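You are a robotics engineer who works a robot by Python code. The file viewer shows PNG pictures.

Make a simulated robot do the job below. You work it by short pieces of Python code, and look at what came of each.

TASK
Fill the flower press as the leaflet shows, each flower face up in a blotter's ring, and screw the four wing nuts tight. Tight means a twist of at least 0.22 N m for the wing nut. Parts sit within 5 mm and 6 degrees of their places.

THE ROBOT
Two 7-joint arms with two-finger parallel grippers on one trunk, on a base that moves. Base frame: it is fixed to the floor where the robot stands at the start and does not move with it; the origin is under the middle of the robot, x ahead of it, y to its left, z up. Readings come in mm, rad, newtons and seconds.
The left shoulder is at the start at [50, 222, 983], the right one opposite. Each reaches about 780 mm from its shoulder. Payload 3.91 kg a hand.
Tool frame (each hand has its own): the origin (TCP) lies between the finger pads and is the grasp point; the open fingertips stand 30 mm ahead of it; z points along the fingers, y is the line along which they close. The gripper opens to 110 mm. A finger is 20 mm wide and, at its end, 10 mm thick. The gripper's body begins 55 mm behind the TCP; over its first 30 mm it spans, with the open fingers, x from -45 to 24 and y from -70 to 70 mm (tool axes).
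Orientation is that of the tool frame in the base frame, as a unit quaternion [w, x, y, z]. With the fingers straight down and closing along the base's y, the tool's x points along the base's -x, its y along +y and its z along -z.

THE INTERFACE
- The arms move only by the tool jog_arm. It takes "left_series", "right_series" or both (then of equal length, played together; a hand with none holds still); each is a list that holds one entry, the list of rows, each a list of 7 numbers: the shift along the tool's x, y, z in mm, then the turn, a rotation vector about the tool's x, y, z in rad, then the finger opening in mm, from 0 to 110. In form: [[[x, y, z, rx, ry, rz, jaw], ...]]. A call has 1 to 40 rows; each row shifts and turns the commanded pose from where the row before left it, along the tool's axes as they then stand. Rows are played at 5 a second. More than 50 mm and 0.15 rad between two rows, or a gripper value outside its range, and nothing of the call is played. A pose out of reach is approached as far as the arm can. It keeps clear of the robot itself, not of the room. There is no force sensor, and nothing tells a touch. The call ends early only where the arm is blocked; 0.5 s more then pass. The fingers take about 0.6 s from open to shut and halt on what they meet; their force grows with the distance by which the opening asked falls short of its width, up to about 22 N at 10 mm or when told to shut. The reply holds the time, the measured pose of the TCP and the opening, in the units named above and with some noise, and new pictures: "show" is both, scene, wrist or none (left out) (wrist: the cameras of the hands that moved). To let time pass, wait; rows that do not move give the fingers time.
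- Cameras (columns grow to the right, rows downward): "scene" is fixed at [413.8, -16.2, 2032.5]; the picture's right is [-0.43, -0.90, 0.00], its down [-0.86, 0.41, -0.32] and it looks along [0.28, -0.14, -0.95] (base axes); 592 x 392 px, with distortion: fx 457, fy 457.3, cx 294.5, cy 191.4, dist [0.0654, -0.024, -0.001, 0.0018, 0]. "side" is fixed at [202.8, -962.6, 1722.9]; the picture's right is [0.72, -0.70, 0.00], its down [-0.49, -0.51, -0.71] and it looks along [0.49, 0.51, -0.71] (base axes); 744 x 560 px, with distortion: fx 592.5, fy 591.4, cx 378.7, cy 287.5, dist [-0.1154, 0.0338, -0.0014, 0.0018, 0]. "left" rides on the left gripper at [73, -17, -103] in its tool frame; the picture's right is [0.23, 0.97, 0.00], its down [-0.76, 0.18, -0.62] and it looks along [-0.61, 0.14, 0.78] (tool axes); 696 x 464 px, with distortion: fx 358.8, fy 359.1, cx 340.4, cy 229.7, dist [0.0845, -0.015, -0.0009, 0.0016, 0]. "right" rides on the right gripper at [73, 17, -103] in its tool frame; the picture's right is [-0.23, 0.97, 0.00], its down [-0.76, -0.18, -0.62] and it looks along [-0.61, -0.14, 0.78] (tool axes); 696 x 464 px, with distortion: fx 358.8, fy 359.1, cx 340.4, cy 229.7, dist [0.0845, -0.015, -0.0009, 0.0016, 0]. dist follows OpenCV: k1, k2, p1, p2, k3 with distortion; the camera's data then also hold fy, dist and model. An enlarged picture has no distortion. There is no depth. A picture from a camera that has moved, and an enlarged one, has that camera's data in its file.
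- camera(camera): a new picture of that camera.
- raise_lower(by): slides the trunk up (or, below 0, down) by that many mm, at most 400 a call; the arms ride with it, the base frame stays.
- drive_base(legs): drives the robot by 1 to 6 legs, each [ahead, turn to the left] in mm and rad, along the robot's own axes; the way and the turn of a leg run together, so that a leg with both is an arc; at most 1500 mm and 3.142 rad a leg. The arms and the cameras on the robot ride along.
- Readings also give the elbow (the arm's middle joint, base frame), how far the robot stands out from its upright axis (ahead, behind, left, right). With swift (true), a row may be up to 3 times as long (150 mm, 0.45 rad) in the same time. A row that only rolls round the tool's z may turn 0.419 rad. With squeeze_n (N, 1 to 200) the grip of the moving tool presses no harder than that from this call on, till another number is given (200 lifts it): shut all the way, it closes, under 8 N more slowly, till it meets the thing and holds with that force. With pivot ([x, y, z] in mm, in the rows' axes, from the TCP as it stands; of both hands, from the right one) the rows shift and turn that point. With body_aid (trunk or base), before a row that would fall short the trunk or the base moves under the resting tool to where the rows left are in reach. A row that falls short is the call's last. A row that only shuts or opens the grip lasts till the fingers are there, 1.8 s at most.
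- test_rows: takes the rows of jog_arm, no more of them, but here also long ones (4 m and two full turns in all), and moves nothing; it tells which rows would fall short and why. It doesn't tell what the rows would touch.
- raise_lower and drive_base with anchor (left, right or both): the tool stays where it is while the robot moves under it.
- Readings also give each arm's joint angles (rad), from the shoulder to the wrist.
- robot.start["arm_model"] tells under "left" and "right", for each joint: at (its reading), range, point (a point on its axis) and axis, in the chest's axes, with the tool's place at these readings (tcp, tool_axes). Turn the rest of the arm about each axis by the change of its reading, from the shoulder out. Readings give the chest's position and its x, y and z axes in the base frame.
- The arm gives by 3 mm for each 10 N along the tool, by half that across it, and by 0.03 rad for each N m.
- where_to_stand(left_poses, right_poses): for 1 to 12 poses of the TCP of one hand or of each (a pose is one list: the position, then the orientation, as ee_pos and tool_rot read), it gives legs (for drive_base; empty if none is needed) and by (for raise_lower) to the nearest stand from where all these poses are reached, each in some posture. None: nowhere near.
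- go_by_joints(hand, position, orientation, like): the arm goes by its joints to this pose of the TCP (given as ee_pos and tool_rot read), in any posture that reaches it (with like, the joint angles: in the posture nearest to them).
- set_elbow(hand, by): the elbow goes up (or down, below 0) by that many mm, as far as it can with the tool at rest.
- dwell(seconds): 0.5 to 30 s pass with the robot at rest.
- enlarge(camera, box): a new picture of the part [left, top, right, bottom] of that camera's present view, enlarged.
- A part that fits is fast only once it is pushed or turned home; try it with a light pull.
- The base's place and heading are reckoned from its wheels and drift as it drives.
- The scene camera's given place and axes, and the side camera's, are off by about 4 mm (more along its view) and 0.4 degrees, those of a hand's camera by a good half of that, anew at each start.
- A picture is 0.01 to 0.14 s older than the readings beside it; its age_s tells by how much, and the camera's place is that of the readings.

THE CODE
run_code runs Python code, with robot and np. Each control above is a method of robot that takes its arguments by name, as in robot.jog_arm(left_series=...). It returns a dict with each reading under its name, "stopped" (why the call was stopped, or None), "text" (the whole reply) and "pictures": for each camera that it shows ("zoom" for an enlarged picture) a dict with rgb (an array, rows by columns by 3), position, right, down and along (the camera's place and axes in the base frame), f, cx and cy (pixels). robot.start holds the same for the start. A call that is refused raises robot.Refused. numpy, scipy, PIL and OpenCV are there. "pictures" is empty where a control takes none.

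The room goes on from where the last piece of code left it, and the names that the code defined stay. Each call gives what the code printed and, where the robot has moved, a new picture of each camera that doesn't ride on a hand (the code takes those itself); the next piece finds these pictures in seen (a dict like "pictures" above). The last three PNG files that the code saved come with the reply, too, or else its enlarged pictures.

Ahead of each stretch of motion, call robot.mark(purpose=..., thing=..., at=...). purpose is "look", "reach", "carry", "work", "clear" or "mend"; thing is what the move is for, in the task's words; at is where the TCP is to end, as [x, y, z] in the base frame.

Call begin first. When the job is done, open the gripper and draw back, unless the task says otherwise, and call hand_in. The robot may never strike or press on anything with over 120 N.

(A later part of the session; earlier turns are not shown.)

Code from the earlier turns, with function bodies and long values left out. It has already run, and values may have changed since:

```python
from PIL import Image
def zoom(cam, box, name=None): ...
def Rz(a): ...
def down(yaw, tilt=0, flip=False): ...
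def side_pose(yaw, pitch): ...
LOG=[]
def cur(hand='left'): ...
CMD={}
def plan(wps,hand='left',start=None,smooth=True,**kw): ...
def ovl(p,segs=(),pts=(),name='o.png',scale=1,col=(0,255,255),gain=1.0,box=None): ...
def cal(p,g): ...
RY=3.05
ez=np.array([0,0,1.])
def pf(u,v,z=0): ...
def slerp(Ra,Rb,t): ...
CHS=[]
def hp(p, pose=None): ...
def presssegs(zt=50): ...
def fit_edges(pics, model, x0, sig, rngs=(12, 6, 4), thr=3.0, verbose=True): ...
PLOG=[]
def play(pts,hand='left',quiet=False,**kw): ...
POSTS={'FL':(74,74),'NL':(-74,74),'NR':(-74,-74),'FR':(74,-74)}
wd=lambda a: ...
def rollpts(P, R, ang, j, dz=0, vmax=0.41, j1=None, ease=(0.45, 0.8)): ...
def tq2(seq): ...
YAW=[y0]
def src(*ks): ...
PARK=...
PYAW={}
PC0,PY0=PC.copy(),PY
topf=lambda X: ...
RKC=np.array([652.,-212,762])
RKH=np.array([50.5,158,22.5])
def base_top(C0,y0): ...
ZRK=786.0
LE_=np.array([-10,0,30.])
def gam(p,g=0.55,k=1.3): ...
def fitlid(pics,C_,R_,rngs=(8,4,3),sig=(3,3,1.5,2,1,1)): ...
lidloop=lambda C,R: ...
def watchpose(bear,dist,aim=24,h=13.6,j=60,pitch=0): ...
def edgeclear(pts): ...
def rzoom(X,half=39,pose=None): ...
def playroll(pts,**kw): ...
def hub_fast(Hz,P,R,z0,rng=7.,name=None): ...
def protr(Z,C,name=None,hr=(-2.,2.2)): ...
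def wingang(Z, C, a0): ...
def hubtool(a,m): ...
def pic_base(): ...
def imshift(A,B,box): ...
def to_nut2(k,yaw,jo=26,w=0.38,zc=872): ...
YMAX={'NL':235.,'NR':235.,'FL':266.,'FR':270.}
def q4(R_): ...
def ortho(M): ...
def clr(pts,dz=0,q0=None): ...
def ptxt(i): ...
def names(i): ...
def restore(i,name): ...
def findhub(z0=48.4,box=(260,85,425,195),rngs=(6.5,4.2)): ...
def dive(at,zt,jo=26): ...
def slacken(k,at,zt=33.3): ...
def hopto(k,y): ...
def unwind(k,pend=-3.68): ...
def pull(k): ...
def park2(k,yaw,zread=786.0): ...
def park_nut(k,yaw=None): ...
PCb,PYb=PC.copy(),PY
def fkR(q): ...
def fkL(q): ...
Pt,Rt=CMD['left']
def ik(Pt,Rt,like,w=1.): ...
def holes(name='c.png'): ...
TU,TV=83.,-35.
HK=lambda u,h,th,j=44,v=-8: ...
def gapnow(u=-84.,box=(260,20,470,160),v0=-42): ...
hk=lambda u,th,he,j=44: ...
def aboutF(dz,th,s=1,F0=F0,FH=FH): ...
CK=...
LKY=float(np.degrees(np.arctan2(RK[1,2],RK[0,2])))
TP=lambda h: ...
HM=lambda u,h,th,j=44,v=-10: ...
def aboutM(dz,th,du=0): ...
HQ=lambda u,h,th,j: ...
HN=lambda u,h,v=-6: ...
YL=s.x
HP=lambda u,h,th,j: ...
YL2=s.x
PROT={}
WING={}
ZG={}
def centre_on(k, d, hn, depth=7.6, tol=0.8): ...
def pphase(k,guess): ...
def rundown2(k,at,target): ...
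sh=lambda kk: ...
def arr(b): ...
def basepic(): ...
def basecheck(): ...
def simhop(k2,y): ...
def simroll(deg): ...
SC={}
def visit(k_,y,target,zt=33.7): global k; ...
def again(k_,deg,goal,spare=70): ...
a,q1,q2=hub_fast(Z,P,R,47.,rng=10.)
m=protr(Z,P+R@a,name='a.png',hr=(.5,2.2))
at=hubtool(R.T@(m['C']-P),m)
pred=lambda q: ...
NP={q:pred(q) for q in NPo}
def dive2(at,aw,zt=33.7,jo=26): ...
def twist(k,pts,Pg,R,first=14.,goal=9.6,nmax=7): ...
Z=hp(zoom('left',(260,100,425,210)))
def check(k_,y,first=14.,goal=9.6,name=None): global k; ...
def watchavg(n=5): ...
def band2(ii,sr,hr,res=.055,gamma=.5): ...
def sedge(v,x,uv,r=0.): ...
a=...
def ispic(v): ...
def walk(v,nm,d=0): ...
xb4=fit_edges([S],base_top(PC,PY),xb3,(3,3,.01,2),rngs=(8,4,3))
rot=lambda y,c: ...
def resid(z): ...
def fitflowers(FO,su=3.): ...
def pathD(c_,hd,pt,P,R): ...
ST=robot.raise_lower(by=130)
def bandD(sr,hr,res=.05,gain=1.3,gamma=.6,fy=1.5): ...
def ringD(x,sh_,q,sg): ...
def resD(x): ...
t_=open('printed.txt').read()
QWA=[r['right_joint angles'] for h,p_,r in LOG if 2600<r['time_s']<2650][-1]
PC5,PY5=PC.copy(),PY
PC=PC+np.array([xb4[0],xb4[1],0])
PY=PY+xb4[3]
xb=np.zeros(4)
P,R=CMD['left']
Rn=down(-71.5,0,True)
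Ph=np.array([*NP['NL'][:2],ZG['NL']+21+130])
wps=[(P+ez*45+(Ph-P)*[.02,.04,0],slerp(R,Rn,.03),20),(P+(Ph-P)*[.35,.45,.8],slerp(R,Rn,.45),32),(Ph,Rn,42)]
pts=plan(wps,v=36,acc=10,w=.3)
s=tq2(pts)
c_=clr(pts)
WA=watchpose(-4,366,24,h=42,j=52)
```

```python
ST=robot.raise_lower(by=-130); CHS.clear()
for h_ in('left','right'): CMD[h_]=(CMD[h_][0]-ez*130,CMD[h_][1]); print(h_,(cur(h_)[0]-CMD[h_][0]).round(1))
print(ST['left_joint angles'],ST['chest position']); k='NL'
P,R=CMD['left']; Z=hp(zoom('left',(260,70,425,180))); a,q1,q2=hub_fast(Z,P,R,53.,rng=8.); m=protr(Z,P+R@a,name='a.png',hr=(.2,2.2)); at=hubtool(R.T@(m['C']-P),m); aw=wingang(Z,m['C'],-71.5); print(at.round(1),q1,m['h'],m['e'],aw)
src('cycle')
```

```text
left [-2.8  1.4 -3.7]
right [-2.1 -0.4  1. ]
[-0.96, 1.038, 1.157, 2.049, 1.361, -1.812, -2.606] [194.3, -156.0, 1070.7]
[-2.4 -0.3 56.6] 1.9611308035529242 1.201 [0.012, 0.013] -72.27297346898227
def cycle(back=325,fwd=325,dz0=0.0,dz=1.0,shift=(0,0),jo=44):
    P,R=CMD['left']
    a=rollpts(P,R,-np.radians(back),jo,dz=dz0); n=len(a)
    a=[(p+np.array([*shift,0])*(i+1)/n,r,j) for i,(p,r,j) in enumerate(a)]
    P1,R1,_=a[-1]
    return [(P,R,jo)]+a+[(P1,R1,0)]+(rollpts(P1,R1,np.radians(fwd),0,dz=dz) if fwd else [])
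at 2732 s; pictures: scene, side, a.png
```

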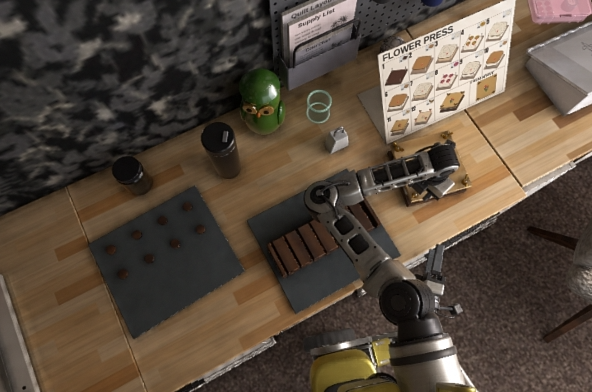

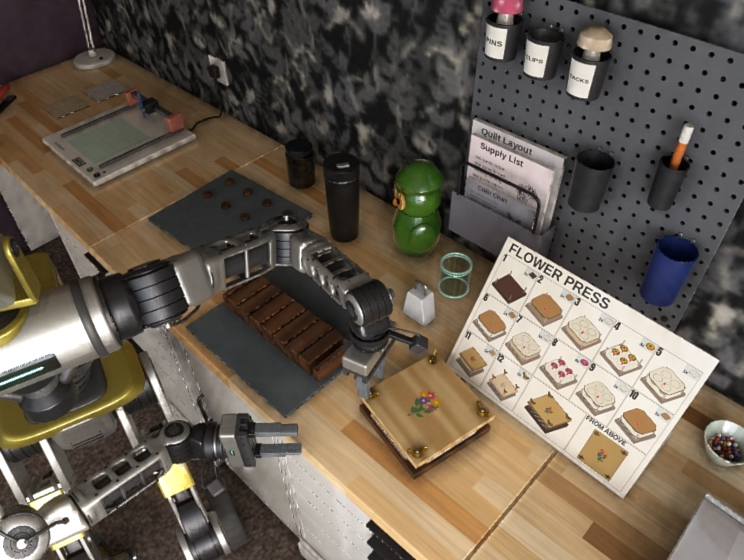

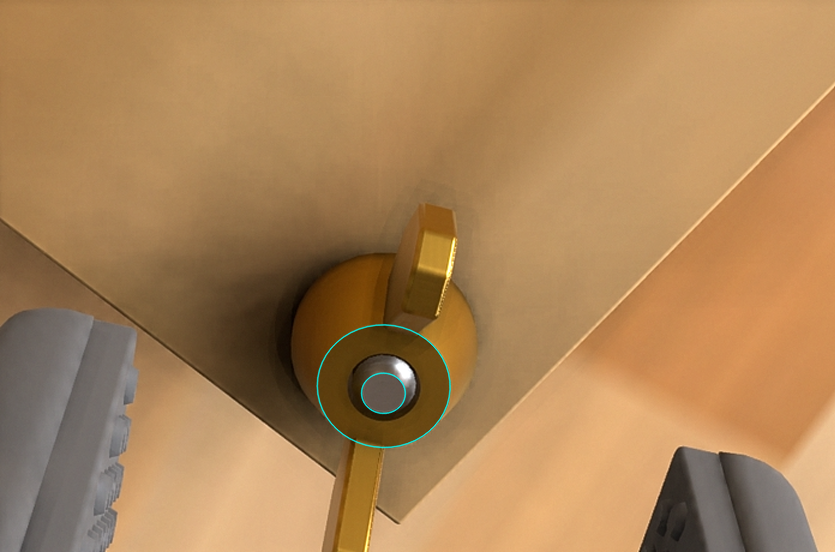

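```python
def slacken2(k,at,zt=33.0):
    dn,Pg,R=dive(at,zt); NP[k]=Pg*[1,1,0]; deg=float(min(np.degrees(2.8-ST['left_joint angles'][6]),YMAX[k]+4-YAW[0],322)); B0=zoom('side',[345,350,505,490])['rgb']
    play(dn+[(Pg,R,0),(Pg,R@Rz(-7),0),(Pg,R@Rz(-16),0)],quiet=True); YAW[0]+=16
    S=cal(zoom('side',[345,350,505,490]),'side'); x=fit_edges([S],base_top(PC,PY),xb,(8,8,.01,5),rngs=(20,10,5,3),verbose=False); print('  ',k,'opening',ST['left_opening'],'press',x.round(2)); assert abs(x[3]-xb[3])<2.5 and ST['left_opening']<5
    xb[:]=x; P,R=CMD['left']; playroll(rollpts(P,R,-np.radians(deg-16),0,dz=-deg/360),quiet=True); YAW[0]+=deg-16; WING[k]=YAW[0]; PROT[k]-=deg/360; ZG[k]=CMD['left'][0][2]
    print(ST['time_s'],k,'back',round(deg),'p',round(PROT[k],2),'opening',ST['left_opening'],'dP',(cur()[0]-CMD['left'][0]).round(1),'q7',ST['left_joint angles'][6]); assert ST['left_opening']<5
robot.mark(purpose='mend',thing='wing nut',at=[float(v) for v in P+R@at+ez*33])
slacken2('NL',at)
k='NR'; hopto(k,-34.); slacken2(k,findhub())
k='FL'; hopto(k,23.); slacken2(k,findhub())
k='FR'; hopto(k,77.); slacken2(k,findhub()); print(ST['left_joint angles'],PROT,WING)
```

```text
NL opening 2.9 press [ 0.11  0.16  0.   -0.14]
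2738.2 NL back 310 p 0.2 opening 2.6 dP [-2.   2.5 -1.7] q7 2.745
   2741.9 NR yaw -34 hub [ 1.1 -2.2 49.6] 1.95 0.011 dP [-2.9  0.7 -4.4] q7 -1.864
   NR opening 2.7 press [ 0.35  0.92  0.   -0.51]
2747.8 NR back 267 p 0.72 opening 3.0 dP [-1.6 -0.1 -3.8] q7 2.791
   2751.1 FL yaw 23 hub [ 0.8 -0.3 49.4] 1.7 0.011 dP [-3.1 -0.  -6. ] q7 -1.468
   FL opening 2.9 press [0.74 0.52 0.   0.34]
2756.8 FL back 245 p 0.29 opening 2.9 dP [-2.3  1.5 -4. ] q7 2.773
   2759.9 FR yaw 77 hub [ 1.1 -0.8 48.6] 2.06 0.01 dP [-0.5  2.1 -3.4] q7 -0.541
   FR opening 2.8 press [0.5  0.59 0.   0.36]
2765.0 FR back 191 p 0.81 opening 2.8 dP [-2.1  1.2 -3.2] q7 2.733
[-0.82, 1.951, 0.096, 0.918, 2.286, -1.176, 2.733] {'FL': 0.29072670288379077, 'FR': 0.8082633351299777, 'NR': 0.7177013454194002, 'NL': 0.20460837764521378} {'FL': 267.53838696183533, 'FR': 268.42519935320803, 'NR': 233.2275156490159, 'NL': 238.24098404772303}
at 2765 s; pictures: scene, side, 3943_zoom.png, 3944_zoom.png, 3946_zoom.png
```

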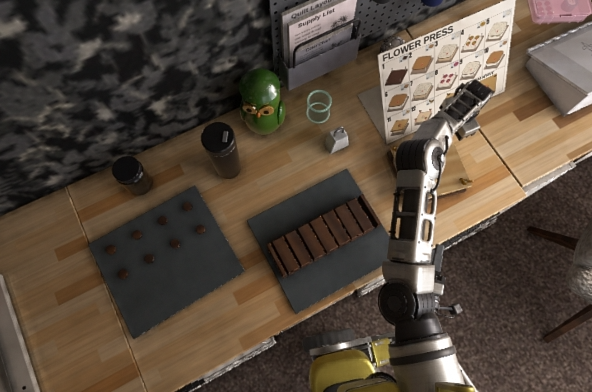

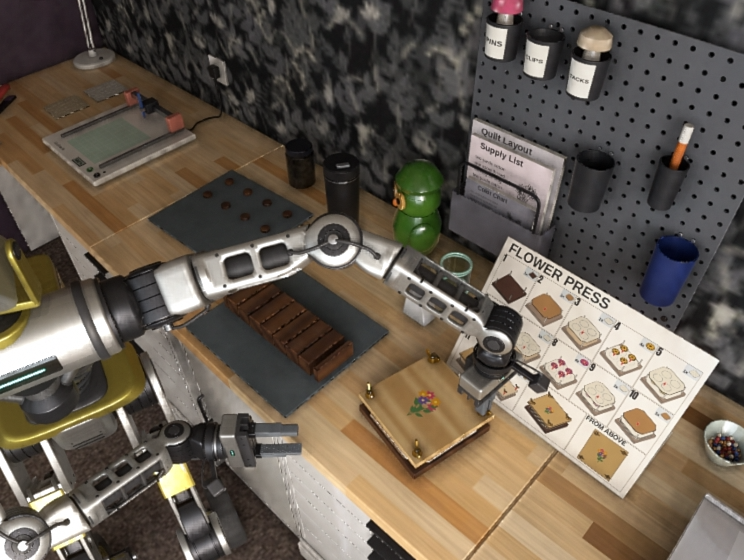

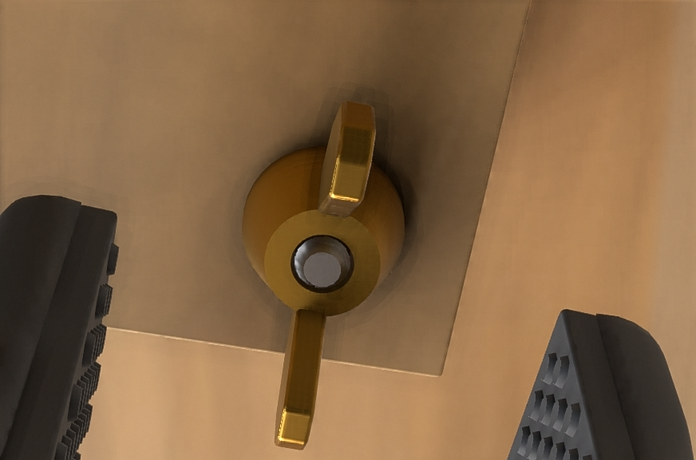

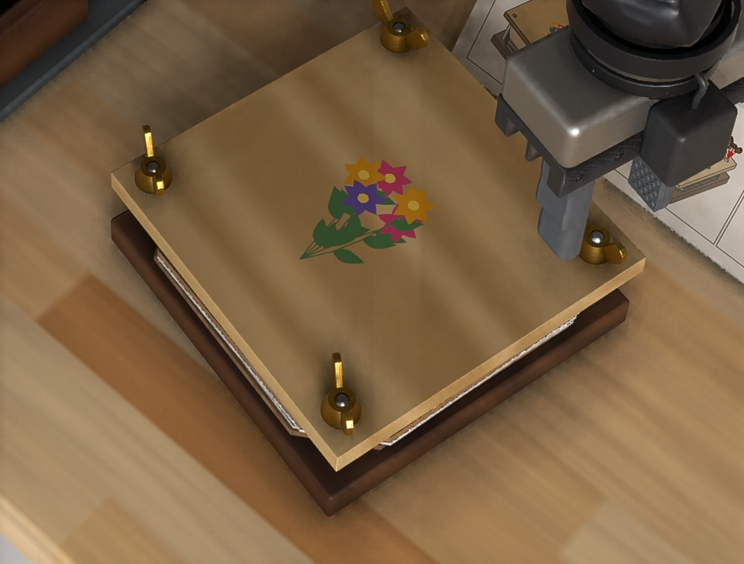

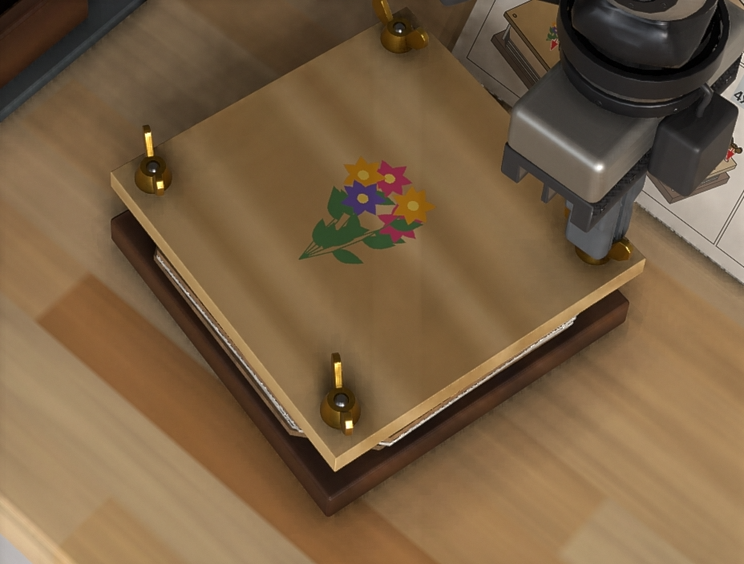

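```python
k='FR'; unwind(k); s=pull(k); print(YAW,CMD['left'][0],ST['left_joint angles'])
```

```text
2773.9 FR tip out -0.19 opening 2.8 dP [-1.2  2.7 -3.8]
2782.2 FR tip out -1.19 opening 2.8 dP [-1.   0.4 -3.4]
2790.5 FR tip out -2.19 opening 2.8 dP [-1.8  1.  -3.1]
2798.7 FR tip out -3.19 opening 2.8 dP [-1.9  2.1 -1.5]
2803.6 FR tip out -3.69 opening 2.8 dP [-0.7  0.6 -1.8]
pull: press moved (np.int64(3), np.int64(-2), 0.99) (np.int64(0), np.int64(0), 1.0) hand [-1.6 -0.  -1.9] 2.8
[268.42519935320803] [ 764.74 -658.18  851.79] [-0.792, 1.988, 0.012, 0.922, 2.356, -1.168, 2.709]
at 2805 s; pictures: scene, side, b.png, c.png
```

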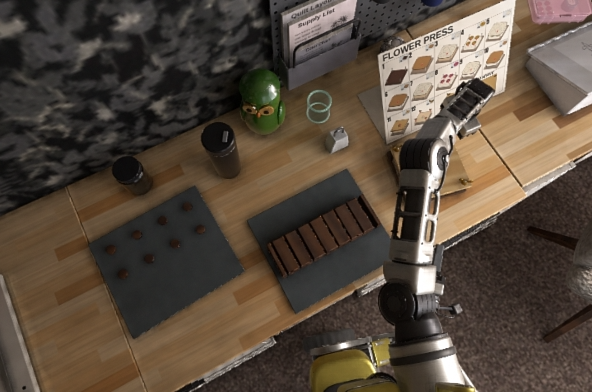

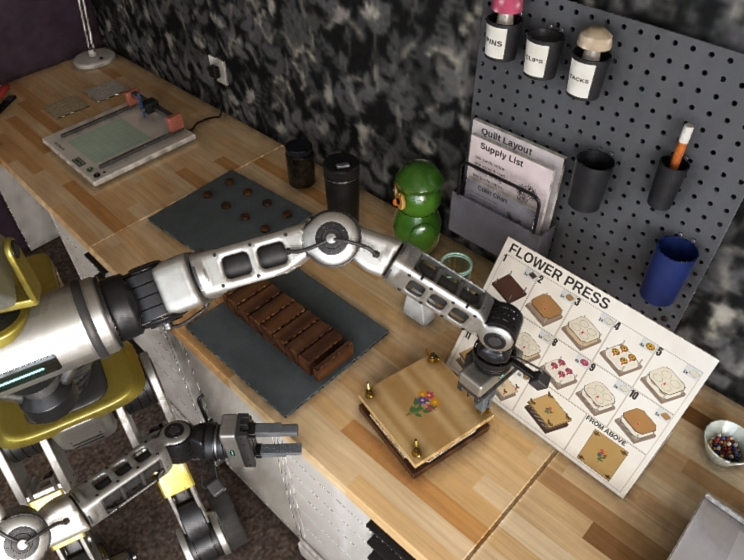

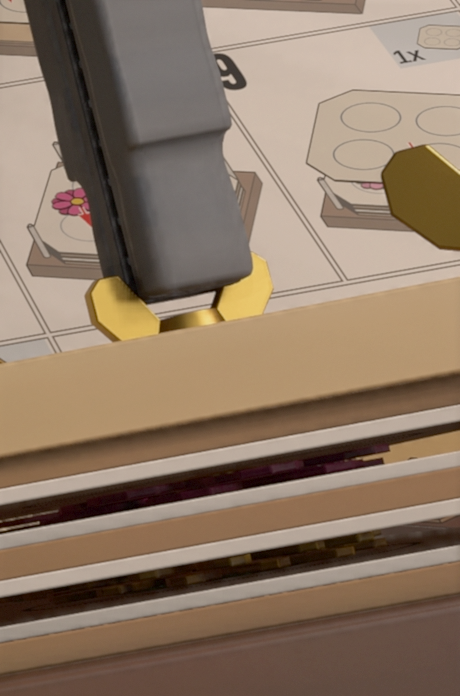

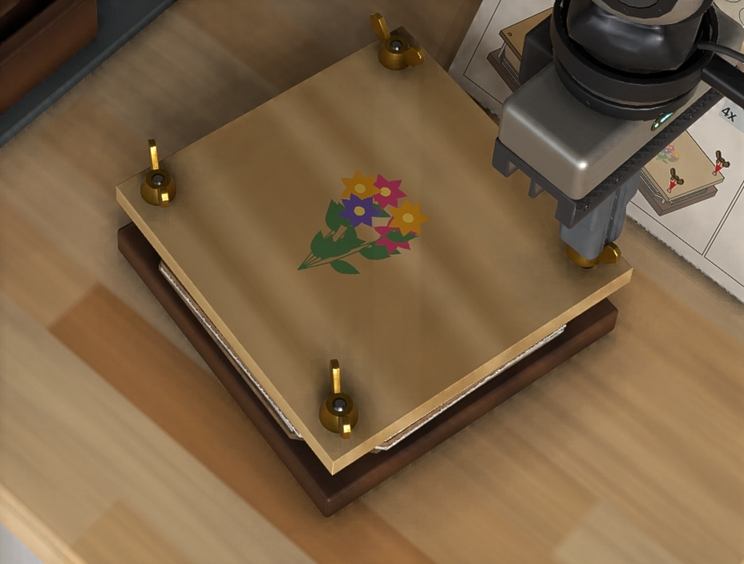

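```python
park2('FR',262.,783.5)
k='NR'; NP[k]=NP[k]+[.5,.5,0]; to_nut2(k,WING[k]-180,jo=42,zc=878); at=findhub(50.4); zoom('side',[340,320,460,410],'a.png'); slacken(k,at); unwind(k); s=pull(k)
```

```text
11 every row is in reach
t=2807.1 P [ 732.4 -447.8  792.3] dP [-2.6  2.2 -2.7] dR [ 0.16 -0.01  0.3 ] jaw 2.8 q [ 0.23  2.15 -1.26  1.81  2.22 -0.62  2.67] elb [ 657. -287. 1212.] chest z 1066.7
parked [ 735.  -450.   786.2] [ 733.1 -449.8  784.7]
14 every row is in reach
   2811.4 NR yaw 53 hub [-0.9 -1.9 51.2] 1.02 0.01 dP [-0.4 -0.1 -3.5] q7 -0.36
2815.0 NR back 181 p 0.21 opening 2.7 dP [-2.1 -0.4 -3.2] q7 2.822
2823.0 NR tip out -0.79 opening 2.7 dP [-1.8 -0.6 -3. ]
2831.2 NR tip out -1.79 opening 2.7 dP [-1.9  0.5 -1.7]
2839.3 NR tip out -2.79 opening 2.7 dP [-0.8  1.6 -1.1]
2847.4 NR tip out -3.79 opening 2.7 dP [-1.8  1.1 -1.7]
pull: press moved (np.int64(0), np.int64(-1), 0.99) (np.int64(-1), np.int64(-4), 0.98) hand [-2.4  0.5 -1.6] 2.7
at 2848 s; pictures: scene, side, a.png, b.png, c.png
```

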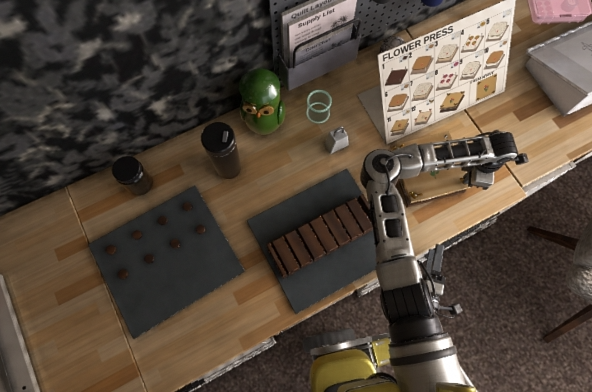

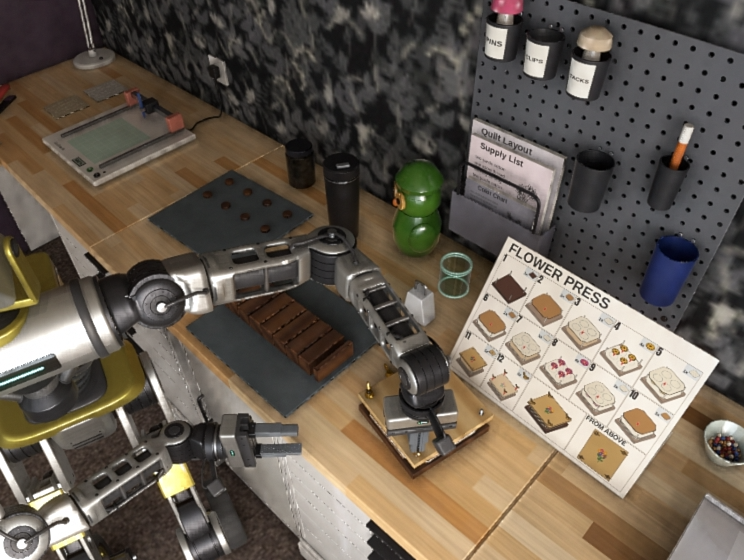

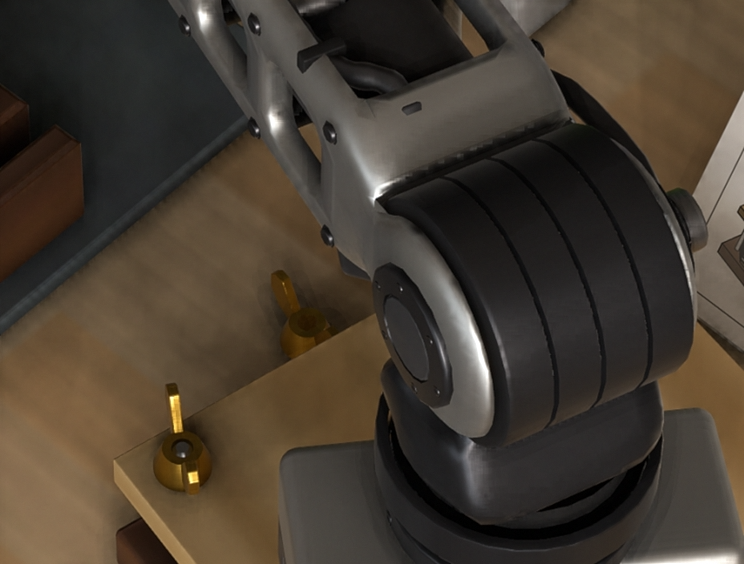

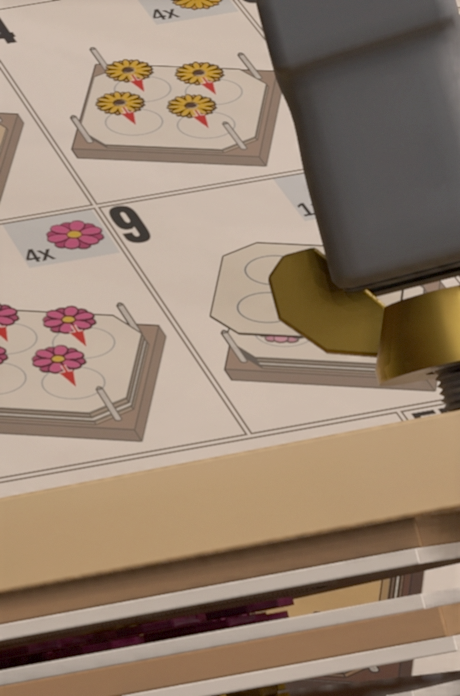

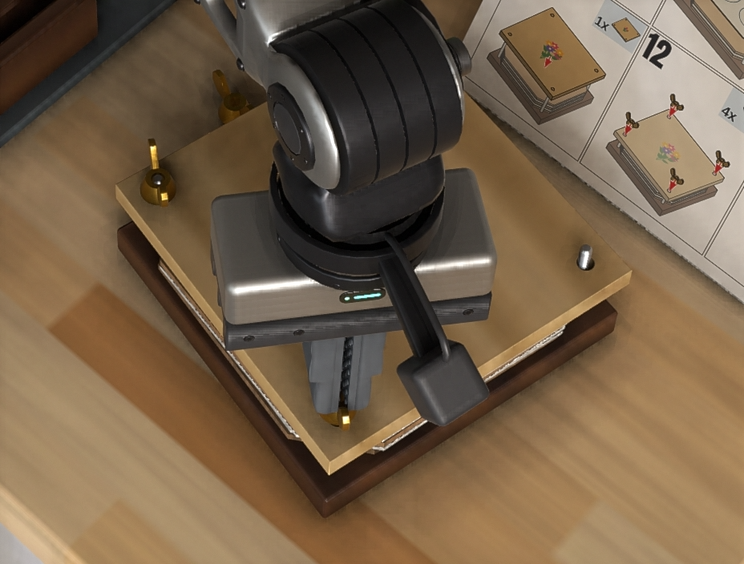

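```python
park2('NR',238.,783.)
k='NL'; NP[k]=NP[k]+[.3,.5,0]; to_nut2(k,WING[k]-180,jo=42,zc=872); at=findhub(50.4); slacken(k,at); unwind(k); s=pull(k)
```

```text
11 every row is in reach
t=2850.8 P [ 639.3 -433.8  792.2] dP [-1.7  1.2 -2.8] dR [-0.1  -0.06  0.31] jaw 2.7 q [ 0.52  2.15 -1.35  2.16  1.68 -0.7   2.84] elb [ 669. -245. 1200.] chest z 1070.1
parked [ 641.  -435.   785.8] [ 638.4 -433.5  784.8]
13 every row is in reach
   2854.9 NL yaw 58 hub [ 1.3 -1.5 50.8] 2.09 0.011 dP [-2.7  0.5 -0.3] q7 -0.33
2858.6 NL back 179 p -0.29 opening 2.7 dP [-3.  -0.5 -2.2] q7 2.796
2866.8 NL tip out -1.29 opening 2.7 dP [-2.5  1.6 -0.1]
2875.4 NL tip out -2.29 opening 2.7 dP [-2.6  1.3 -1.3]
2883.7 NL tip out -3.29 opening 2.7 dP [-2.6  1.  -2.3]
2888.5 NL tip out -3.79 opening 2.7 dP [-2.1  1.5 -2.1]
pull: press moved (np.int64(-1), np.int64(1), 0.99) (np.int64(0), np.int64(0), 1.0) hand [-2.7  0.9 -0.5] 2.7
at 2889 s; pictures: scene, side, b.png, c.png
```

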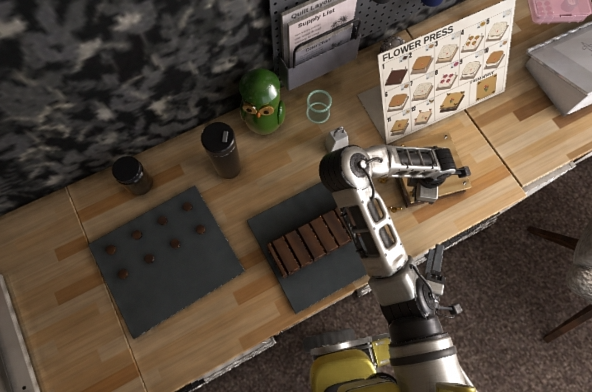

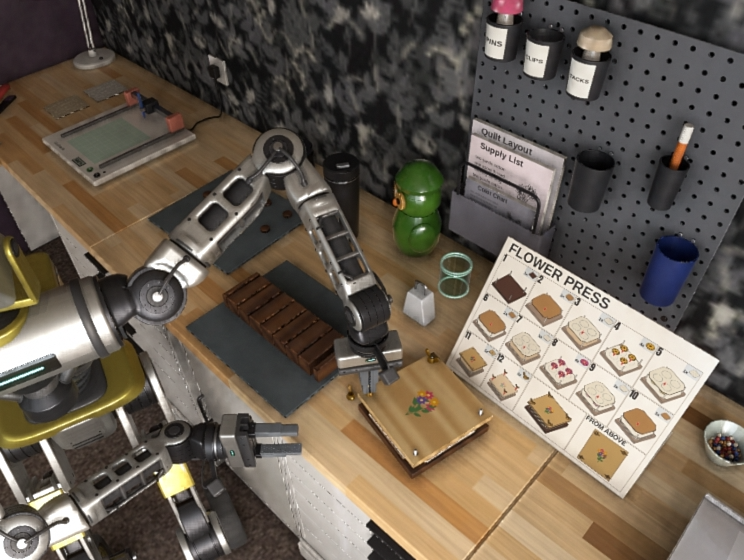

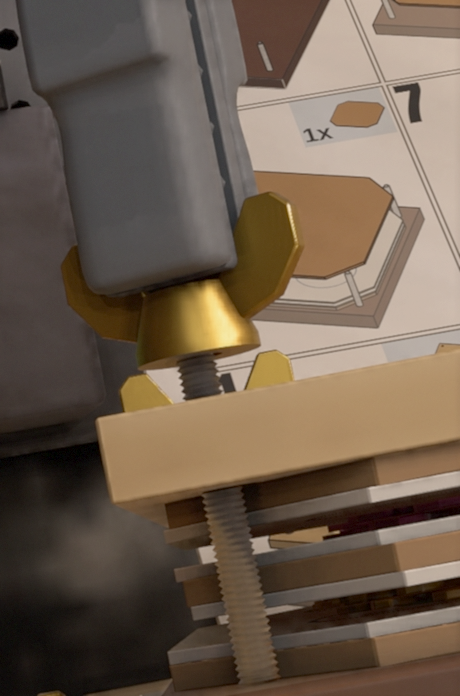

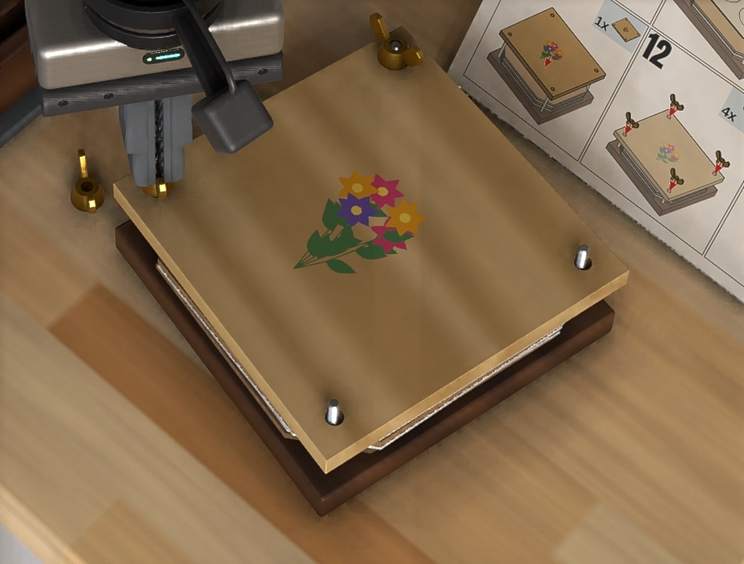

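```python
park2('NL',240.,781.5)
k='FL'; NP[k]=NP[k]+[-1.2,1.0,0]; ZG[k]-=1.5; to_nut2(k,WING[k]-180,jo=42,zc=872); at=findhub(50.4); slacken(k,at); unwind(k,-3.6); s=pull(k); print(ST['left_joint angles'])
```

```text
7 every row is in reach
t=2891.1 P [ 683.8 -442.4  792.5] dP [-4.2  0.6 -2.5] dR [0.1  0.06 0.1 ] jaw 0.0 q [ 0.66  2.12 -1.44  1.99  1.77 -0.79  2.67] elb [ 675. -234. 1183.] chest z 1070.9
parked [ 688. -443.  784.] [ 685.3 -442.6  780.7]
12 every row is in reach
   2895.1 FL yaw 88 hub [ 0.2 -0.6 52.1] 1.9 0.014 dP [-3.   0.5 -2.3] q7 -0.328
2899.0 FL back 179 p -0.21 opening 2.6 dP [-1.8  1.7 -1.5] q7 2.777
2907.0 FL tip out -1.21 opening 2.6 dP [-1.8  1.9 -1.8]
2915.3 FL tip out -2.21 opening 2.6 dP [-2.3  1.  -1.9]
2923.3 FL tip out -3.21 opening 2.6 dP [-1.8  1.9 -2.2]
2928.2 FL tip out -3.71 opening 2.6 dP [-1.5 -0.2 -0.6]
pull: press moved (np.int64(0), np.int64(-1), 0.99) (np.int64(0), np.int64(0), 1.0) hand [-3.2 -0.  -1.5] 2.6
[0.693, 1.969, -1.216, 1.454, 1.96, -1.154, 2.777]
at 2929 s; pictures: scene, side, b.png, c.png
```

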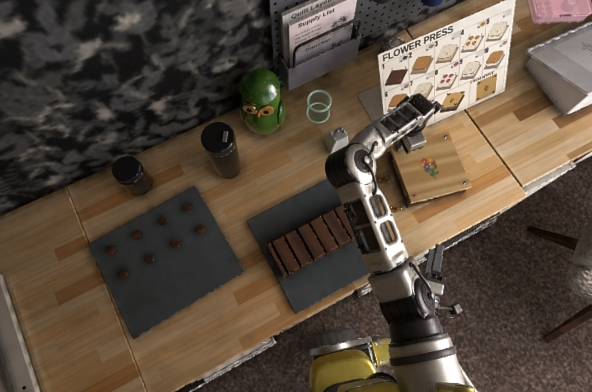

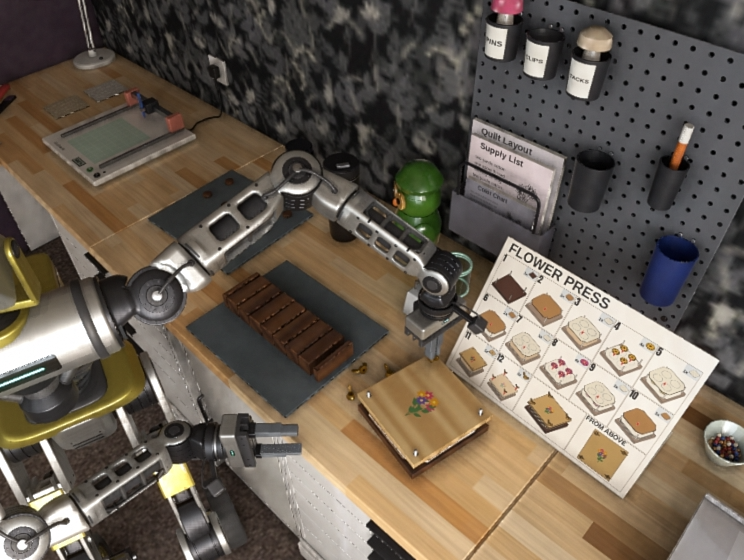

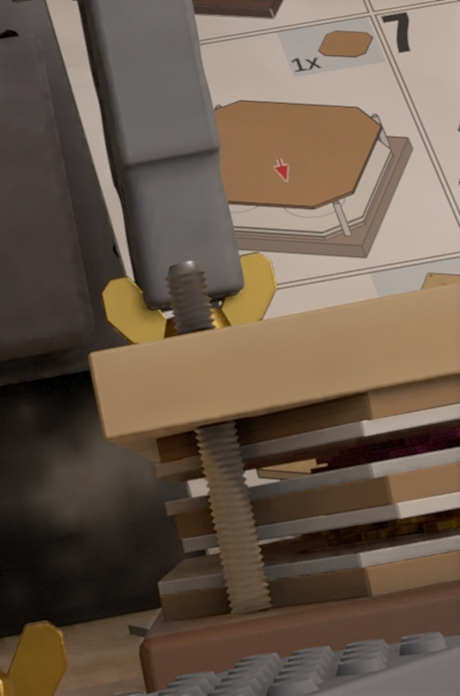

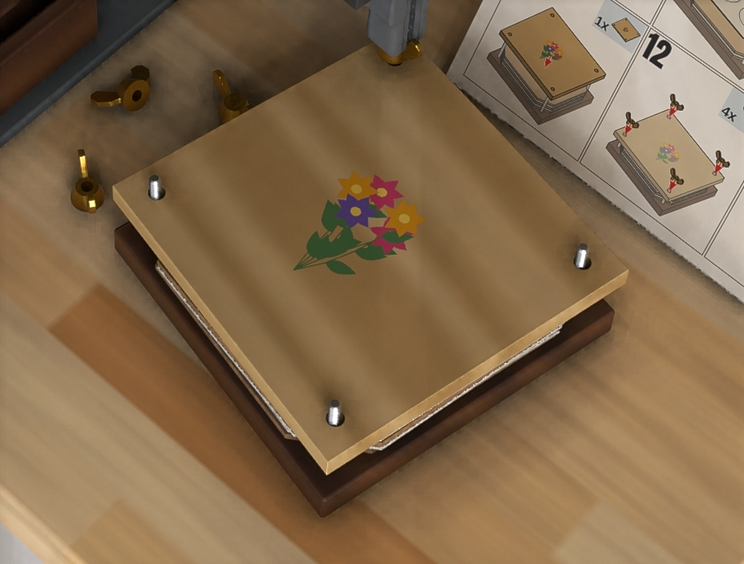

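```python
Z0=zoom('left',(260,100,425,210))['rgb']; P,R=CMD['left']; A=pic_base()
play([(P+ez*2,R,0),(P+ez*4.5,R,0),(P+ez*6.5,R,0)],quiet=True); Z1=zoom('left',(260,100,425,210))['rgb']; print(ST['left_opening'],(cur()[0]-CMD['left'][0]).round(1),imshift(A,pic_base(),(300,150,560,420)))
Image.fromarray(np.hstack([Z0,Z1])).save('a.png')
Image.fromarray(gam(zoom('right',rzoom(pf(*POSTS[k],55))),.7,1.)).rotate(-90,expand=True).save('b.png')
Sn=cal(zoom('side',[340,350,395,392],'c.png'),'side')
```

```text
2.6 [-2.7  0.6 -1.4] (np.int64(0), np.int64(0), 0.99)
at 2930 s; pictures: scene, side, a.png, b.png, c.png
```

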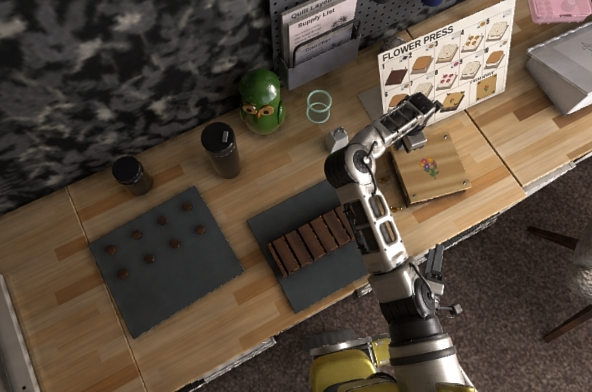

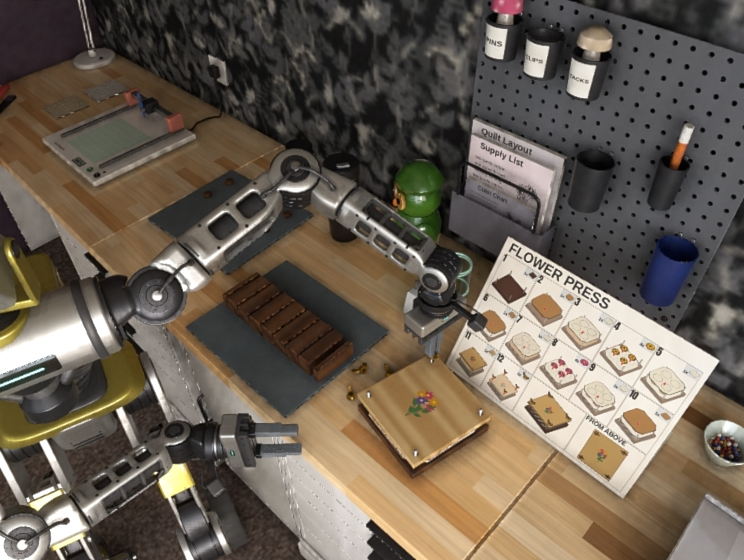

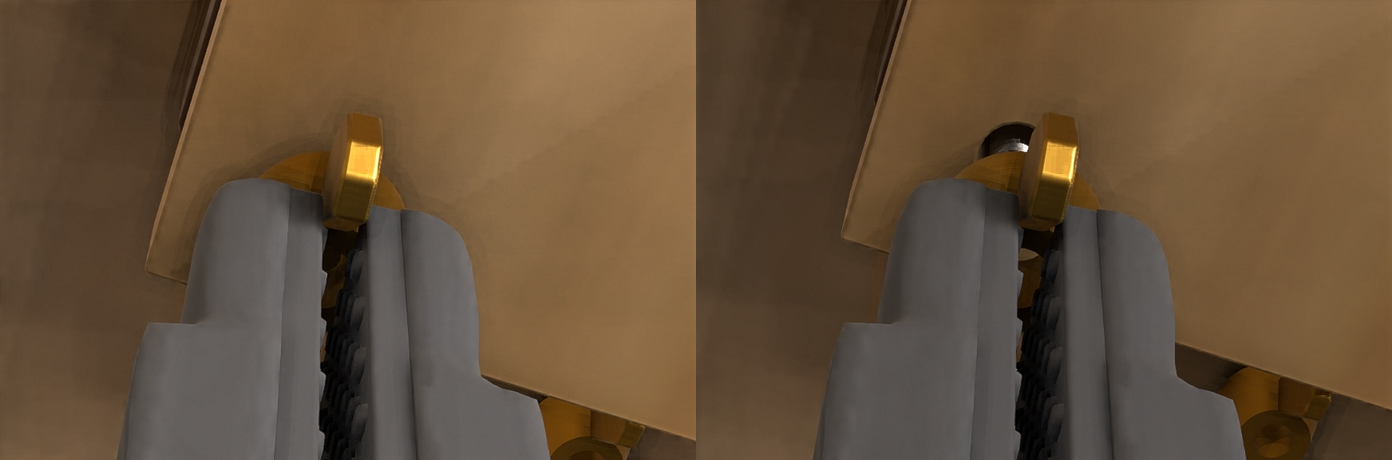

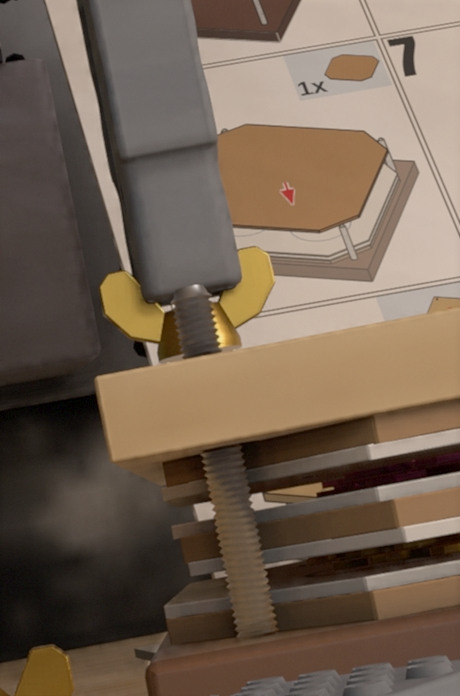

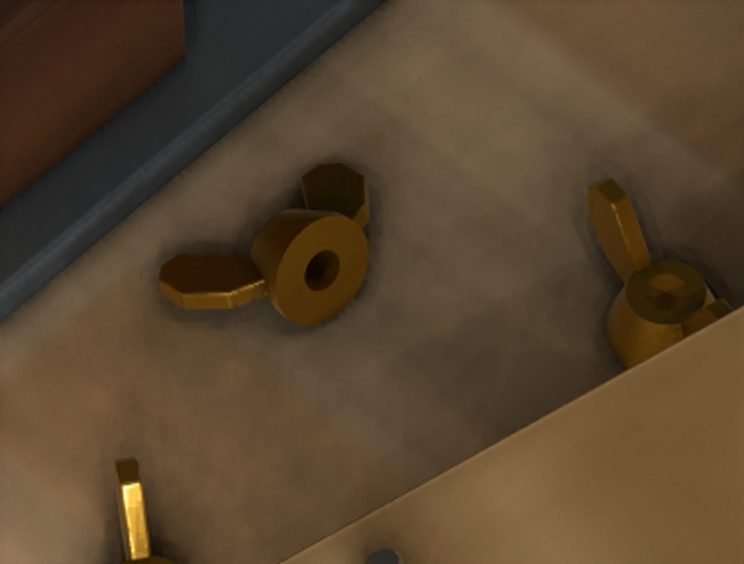

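```python
park2('FL',262.,782.5); print(ST['left_opening'])
S=cal(zoom('side',[345,345,505,490]),'side'); xb=fit_edges([S],base_top(PC,PY),[0,0,0,0],(5,5,.01,2.5),rngs=(12,6,4,3)); Cs_=cal(zoom('scene',[385,120,495,215]),'scene')
PC=PC+xb[:3]; PY=PY+xb[3]; xb=xb*0; pu=wd(PY); pv=wd(PY+90); SC.clear()
Cl,Rl=fitlid([S,Cs_],PC+ez*33.4,side_pose(PY,0),sig=(3,3,1,2,.5,.5)); print(PC,PY,'from start',PC-PC0,PY-PY0,'lid',topf(Cl))
ovl(S,presssegs(49.5)+lidloop(Cl,Rl),name='a.png',scale=1.3)
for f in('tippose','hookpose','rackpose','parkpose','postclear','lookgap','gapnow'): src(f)
print(LE_,RKC,RKH,RY,ZRK,CK,LKY,YL,YL2,TU,TV)
```

```text
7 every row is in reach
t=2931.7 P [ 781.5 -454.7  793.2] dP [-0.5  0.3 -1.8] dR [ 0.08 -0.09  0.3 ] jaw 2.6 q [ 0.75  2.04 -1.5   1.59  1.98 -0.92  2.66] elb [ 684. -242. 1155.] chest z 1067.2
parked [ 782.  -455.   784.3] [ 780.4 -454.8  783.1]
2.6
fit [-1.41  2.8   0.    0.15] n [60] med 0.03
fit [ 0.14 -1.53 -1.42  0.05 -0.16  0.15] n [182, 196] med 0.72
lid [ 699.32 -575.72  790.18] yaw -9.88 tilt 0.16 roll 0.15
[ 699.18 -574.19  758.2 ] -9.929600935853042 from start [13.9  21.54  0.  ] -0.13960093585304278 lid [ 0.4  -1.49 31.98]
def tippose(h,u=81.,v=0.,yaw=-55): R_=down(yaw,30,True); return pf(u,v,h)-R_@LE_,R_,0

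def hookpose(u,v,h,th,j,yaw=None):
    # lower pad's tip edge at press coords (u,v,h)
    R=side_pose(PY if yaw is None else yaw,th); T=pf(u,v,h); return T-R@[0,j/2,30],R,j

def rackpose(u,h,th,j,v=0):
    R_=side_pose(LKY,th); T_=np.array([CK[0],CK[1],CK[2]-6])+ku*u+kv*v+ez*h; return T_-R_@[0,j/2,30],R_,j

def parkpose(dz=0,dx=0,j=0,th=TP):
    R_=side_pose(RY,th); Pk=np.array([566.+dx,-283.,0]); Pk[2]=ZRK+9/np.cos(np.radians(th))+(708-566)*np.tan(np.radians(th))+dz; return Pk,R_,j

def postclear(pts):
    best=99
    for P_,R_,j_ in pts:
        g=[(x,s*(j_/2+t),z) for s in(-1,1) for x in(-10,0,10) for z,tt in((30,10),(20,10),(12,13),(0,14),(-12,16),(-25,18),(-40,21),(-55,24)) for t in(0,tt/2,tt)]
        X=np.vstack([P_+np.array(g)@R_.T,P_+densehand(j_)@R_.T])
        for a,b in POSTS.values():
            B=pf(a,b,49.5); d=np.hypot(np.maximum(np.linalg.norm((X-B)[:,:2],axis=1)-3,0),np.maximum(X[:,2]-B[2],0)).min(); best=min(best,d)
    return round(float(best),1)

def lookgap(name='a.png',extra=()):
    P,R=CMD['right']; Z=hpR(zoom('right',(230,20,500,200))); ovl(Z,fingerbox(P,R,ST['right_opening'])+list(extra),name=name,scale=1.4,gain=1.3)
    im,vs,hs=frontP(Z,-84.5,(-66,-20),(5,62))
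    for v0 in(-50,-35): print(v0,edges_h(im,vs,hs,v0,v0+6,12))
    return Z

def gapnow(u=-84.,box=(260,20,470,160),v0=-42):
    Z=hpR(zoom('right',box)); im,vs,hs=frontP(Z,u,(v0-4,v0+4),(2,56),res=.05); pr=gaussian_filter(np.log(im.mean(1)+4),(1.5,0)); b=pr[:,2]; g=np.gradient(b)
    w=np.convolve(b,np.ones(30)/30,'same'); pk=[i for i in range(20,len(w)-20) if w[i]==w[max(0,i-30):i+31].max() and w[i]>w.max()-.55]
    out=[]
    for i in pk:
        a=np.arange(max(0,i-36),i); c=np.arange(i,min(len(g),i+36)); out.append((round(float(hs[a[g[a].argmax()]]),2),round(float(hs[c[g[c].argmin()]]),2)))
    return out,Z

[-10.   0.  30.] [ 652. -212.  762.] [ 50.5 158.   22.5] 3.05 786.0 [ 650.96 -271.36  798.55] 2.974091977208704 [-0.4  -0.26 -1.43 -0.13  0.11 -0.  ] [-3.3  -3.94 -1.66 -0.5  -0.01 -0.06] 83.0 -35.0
at 2933 s; pictures: scene, side, a.png
```

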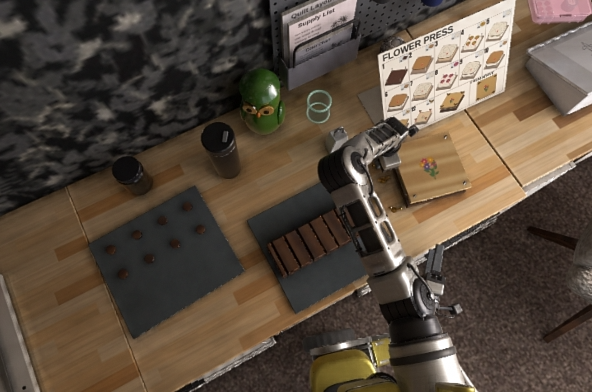

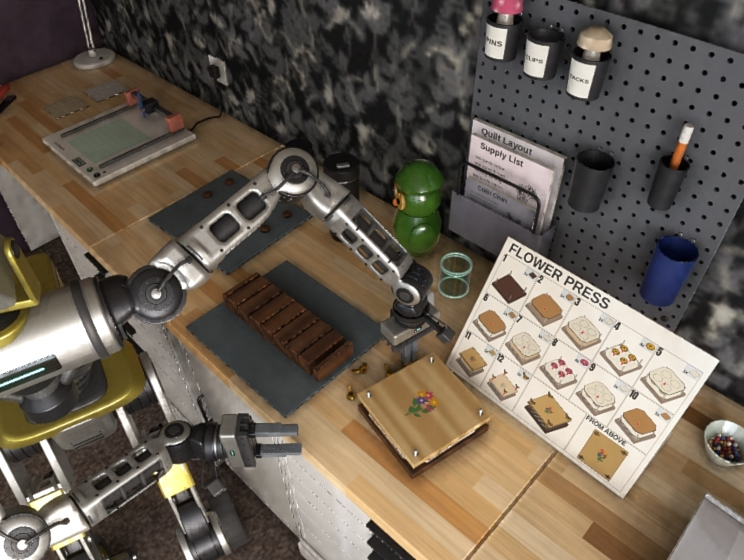

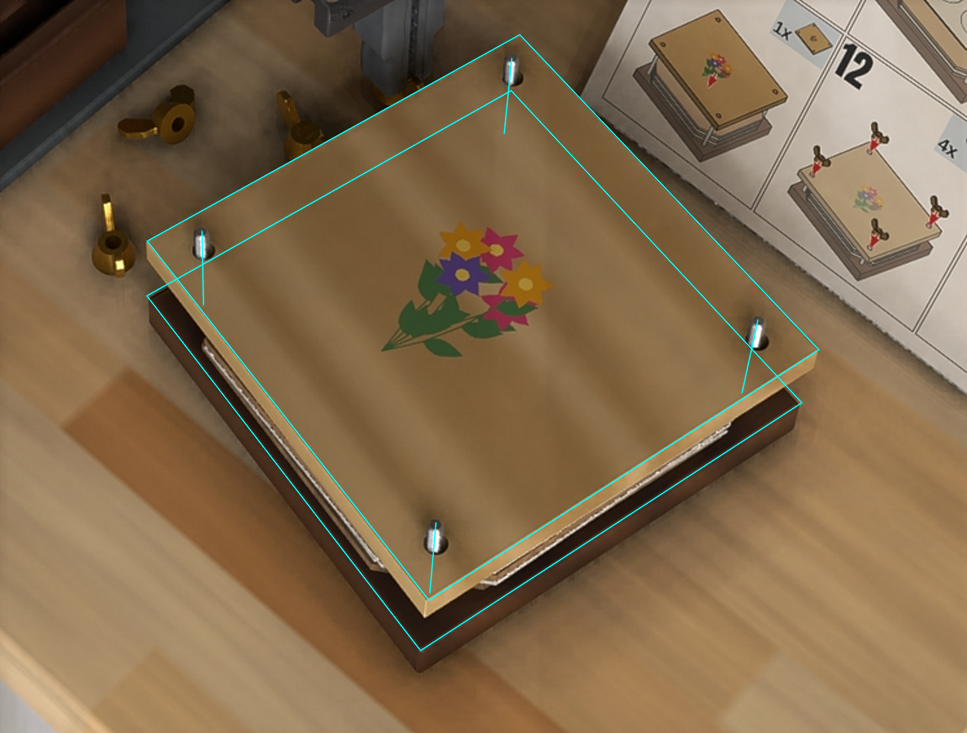

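```python
for h,(P_,R_),r in LOG:
    if 2197<r['time_s']<2300: print(r['time_s'],h[0],P_.round(1),(np.array(r[h+'_ee_pos'])-P_).round(1),np.round(r[h+'_joint angles'],2),np.round(r['robot x, y, heading'],3),round(r['chest position'][2]))
print(PCb,PYb,PC5,PY5)
```

```text
2197.3 l [ 782.  -455.   784.9] [1.1 1.3 1.8] [-0.77  0.9   1.07  1.57  1.1  -1.73  2.63] [ 193.6  -154.2    -1.78] 1069
2213.0 l [ 740. -370.  930.] [-1.3  0.5 -2.1] [-0.27  1.44  0.43  2.13  1.21 -1.38 -2.42] [ 194.8  -153.1    -1.17] 1069
2222.5 l [ 775.5 -584.1  824. ] [0.4 0.5 5.8] [ 1.12  0.51 -0.91  1.02  0.79 -1.22 -2.7 ] [ 194.2  -154.2    -1.03] 1072
2233.4 l [ 775.5 -584.1  822.1] [0.2 0.2 7.6] [ 1.12  0.51 -0.91  1.02  0.79 -1.22 -2.7 ] [ 194.2  -154.2    -1.03] 1072
2241.0 l [ 772.2 -582.6  824.5] [ 1.7 -0.9  4.7] [ 1.11  0.51 -0.91  1.05  0.78 -1.23 -2.68] [ 194.2  -154.2    -1.03] 1072
2243.8 l [ 773.5 -618.1  824.2] [ 0.6 -0.9  4.2] [ 1.2   0.37 -0.92  0.78  0.78 -1.16 -2.76] [ 194.2  -154.2    -1.03] 1072
2250.7 l [ 772.7 -618.   821.2] [1.3 0.4 6.7] [ 1.2   0.37 -0.92  0.78  0.78 -1.16 -2.76] [ 194.2  -154.2    -1.03] 1072
2257.3 l [ 772.8 -618.   818.8] [1.3 0.1 6.5] [ 1.19  0.36 -0.92  0.78  0.78 -1.15 -2.76] [ 194.3  -154.3    -1.03] 1072
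2265.4 l [ 770.7 -617.8  818.7] [ 3.1 -0.3  8. ] [ 1.19  0.37 -0.92  0.8   0.77 -1.15 -2.75] [ 194.3  -154.2    -1.03] 1072
2268.7 r [ 591.  -578.6  826.4] [0.4 0.  1.8] [ 0.97  0.21 -1.37  1.26  0.12 -0.12 -0.68] [ 194.2  -154.2    -1.03] 1072
2276.9 l [ 773.1 -618.   827.8] [0.9 0.  0.5] [ 1.2   0.36 -0.92  0.78  0.78 -1.17 -2.76] [ 194.2  -154.2    -1.03] 1072
2277.8 r [ 592.3 -578.7  829.7] [-0.1 -1.1 -1.3] [ 0.98  0.21 -1.38  1.27  0.13 -0.13 -0.68] [ 194.2  -154.2    -1.03] 1072
2279.5 r [ 591.3 -578.6  831.4] [-0.2  1.4 -0.5] [ 1.01  0.22 -1.41  1.28  0.16 -0.15 -0.67] [ 194.2  -154.2    -1.03] 1072
2284.6 r [ 607.9 -580.2  806.6] [-0.6  0.5  2.7] [ 0.88  0.1  -1.26  1.1   0.03  0.   -0.74] [ 194.2  -154.2    -1.03] 1072
2292.9 r [ 606.1 -578.8  818.5] [-0.1 -0.6  3.2] [ 0.82  0.1  -1.17  1.12 -0.01  0.04 -0.78] [ 194.2  -154.2    -1.03] 1072
2294.8 r [ 606.1 -578.8  847.7] [-0.4  2.3  1.5] [ 0.86  0.13 -1.18  1.2   0.   -0.02 -0.75] [ 194.2  -154.2    -1.03] 1072
[ 698.07 -584.43  758.2 ] -5.70685423101889 [ 697.45 -580.46  758.2 ] -5.606323517604913
at 2933 s; pictures: none, as the robot has not moved
```

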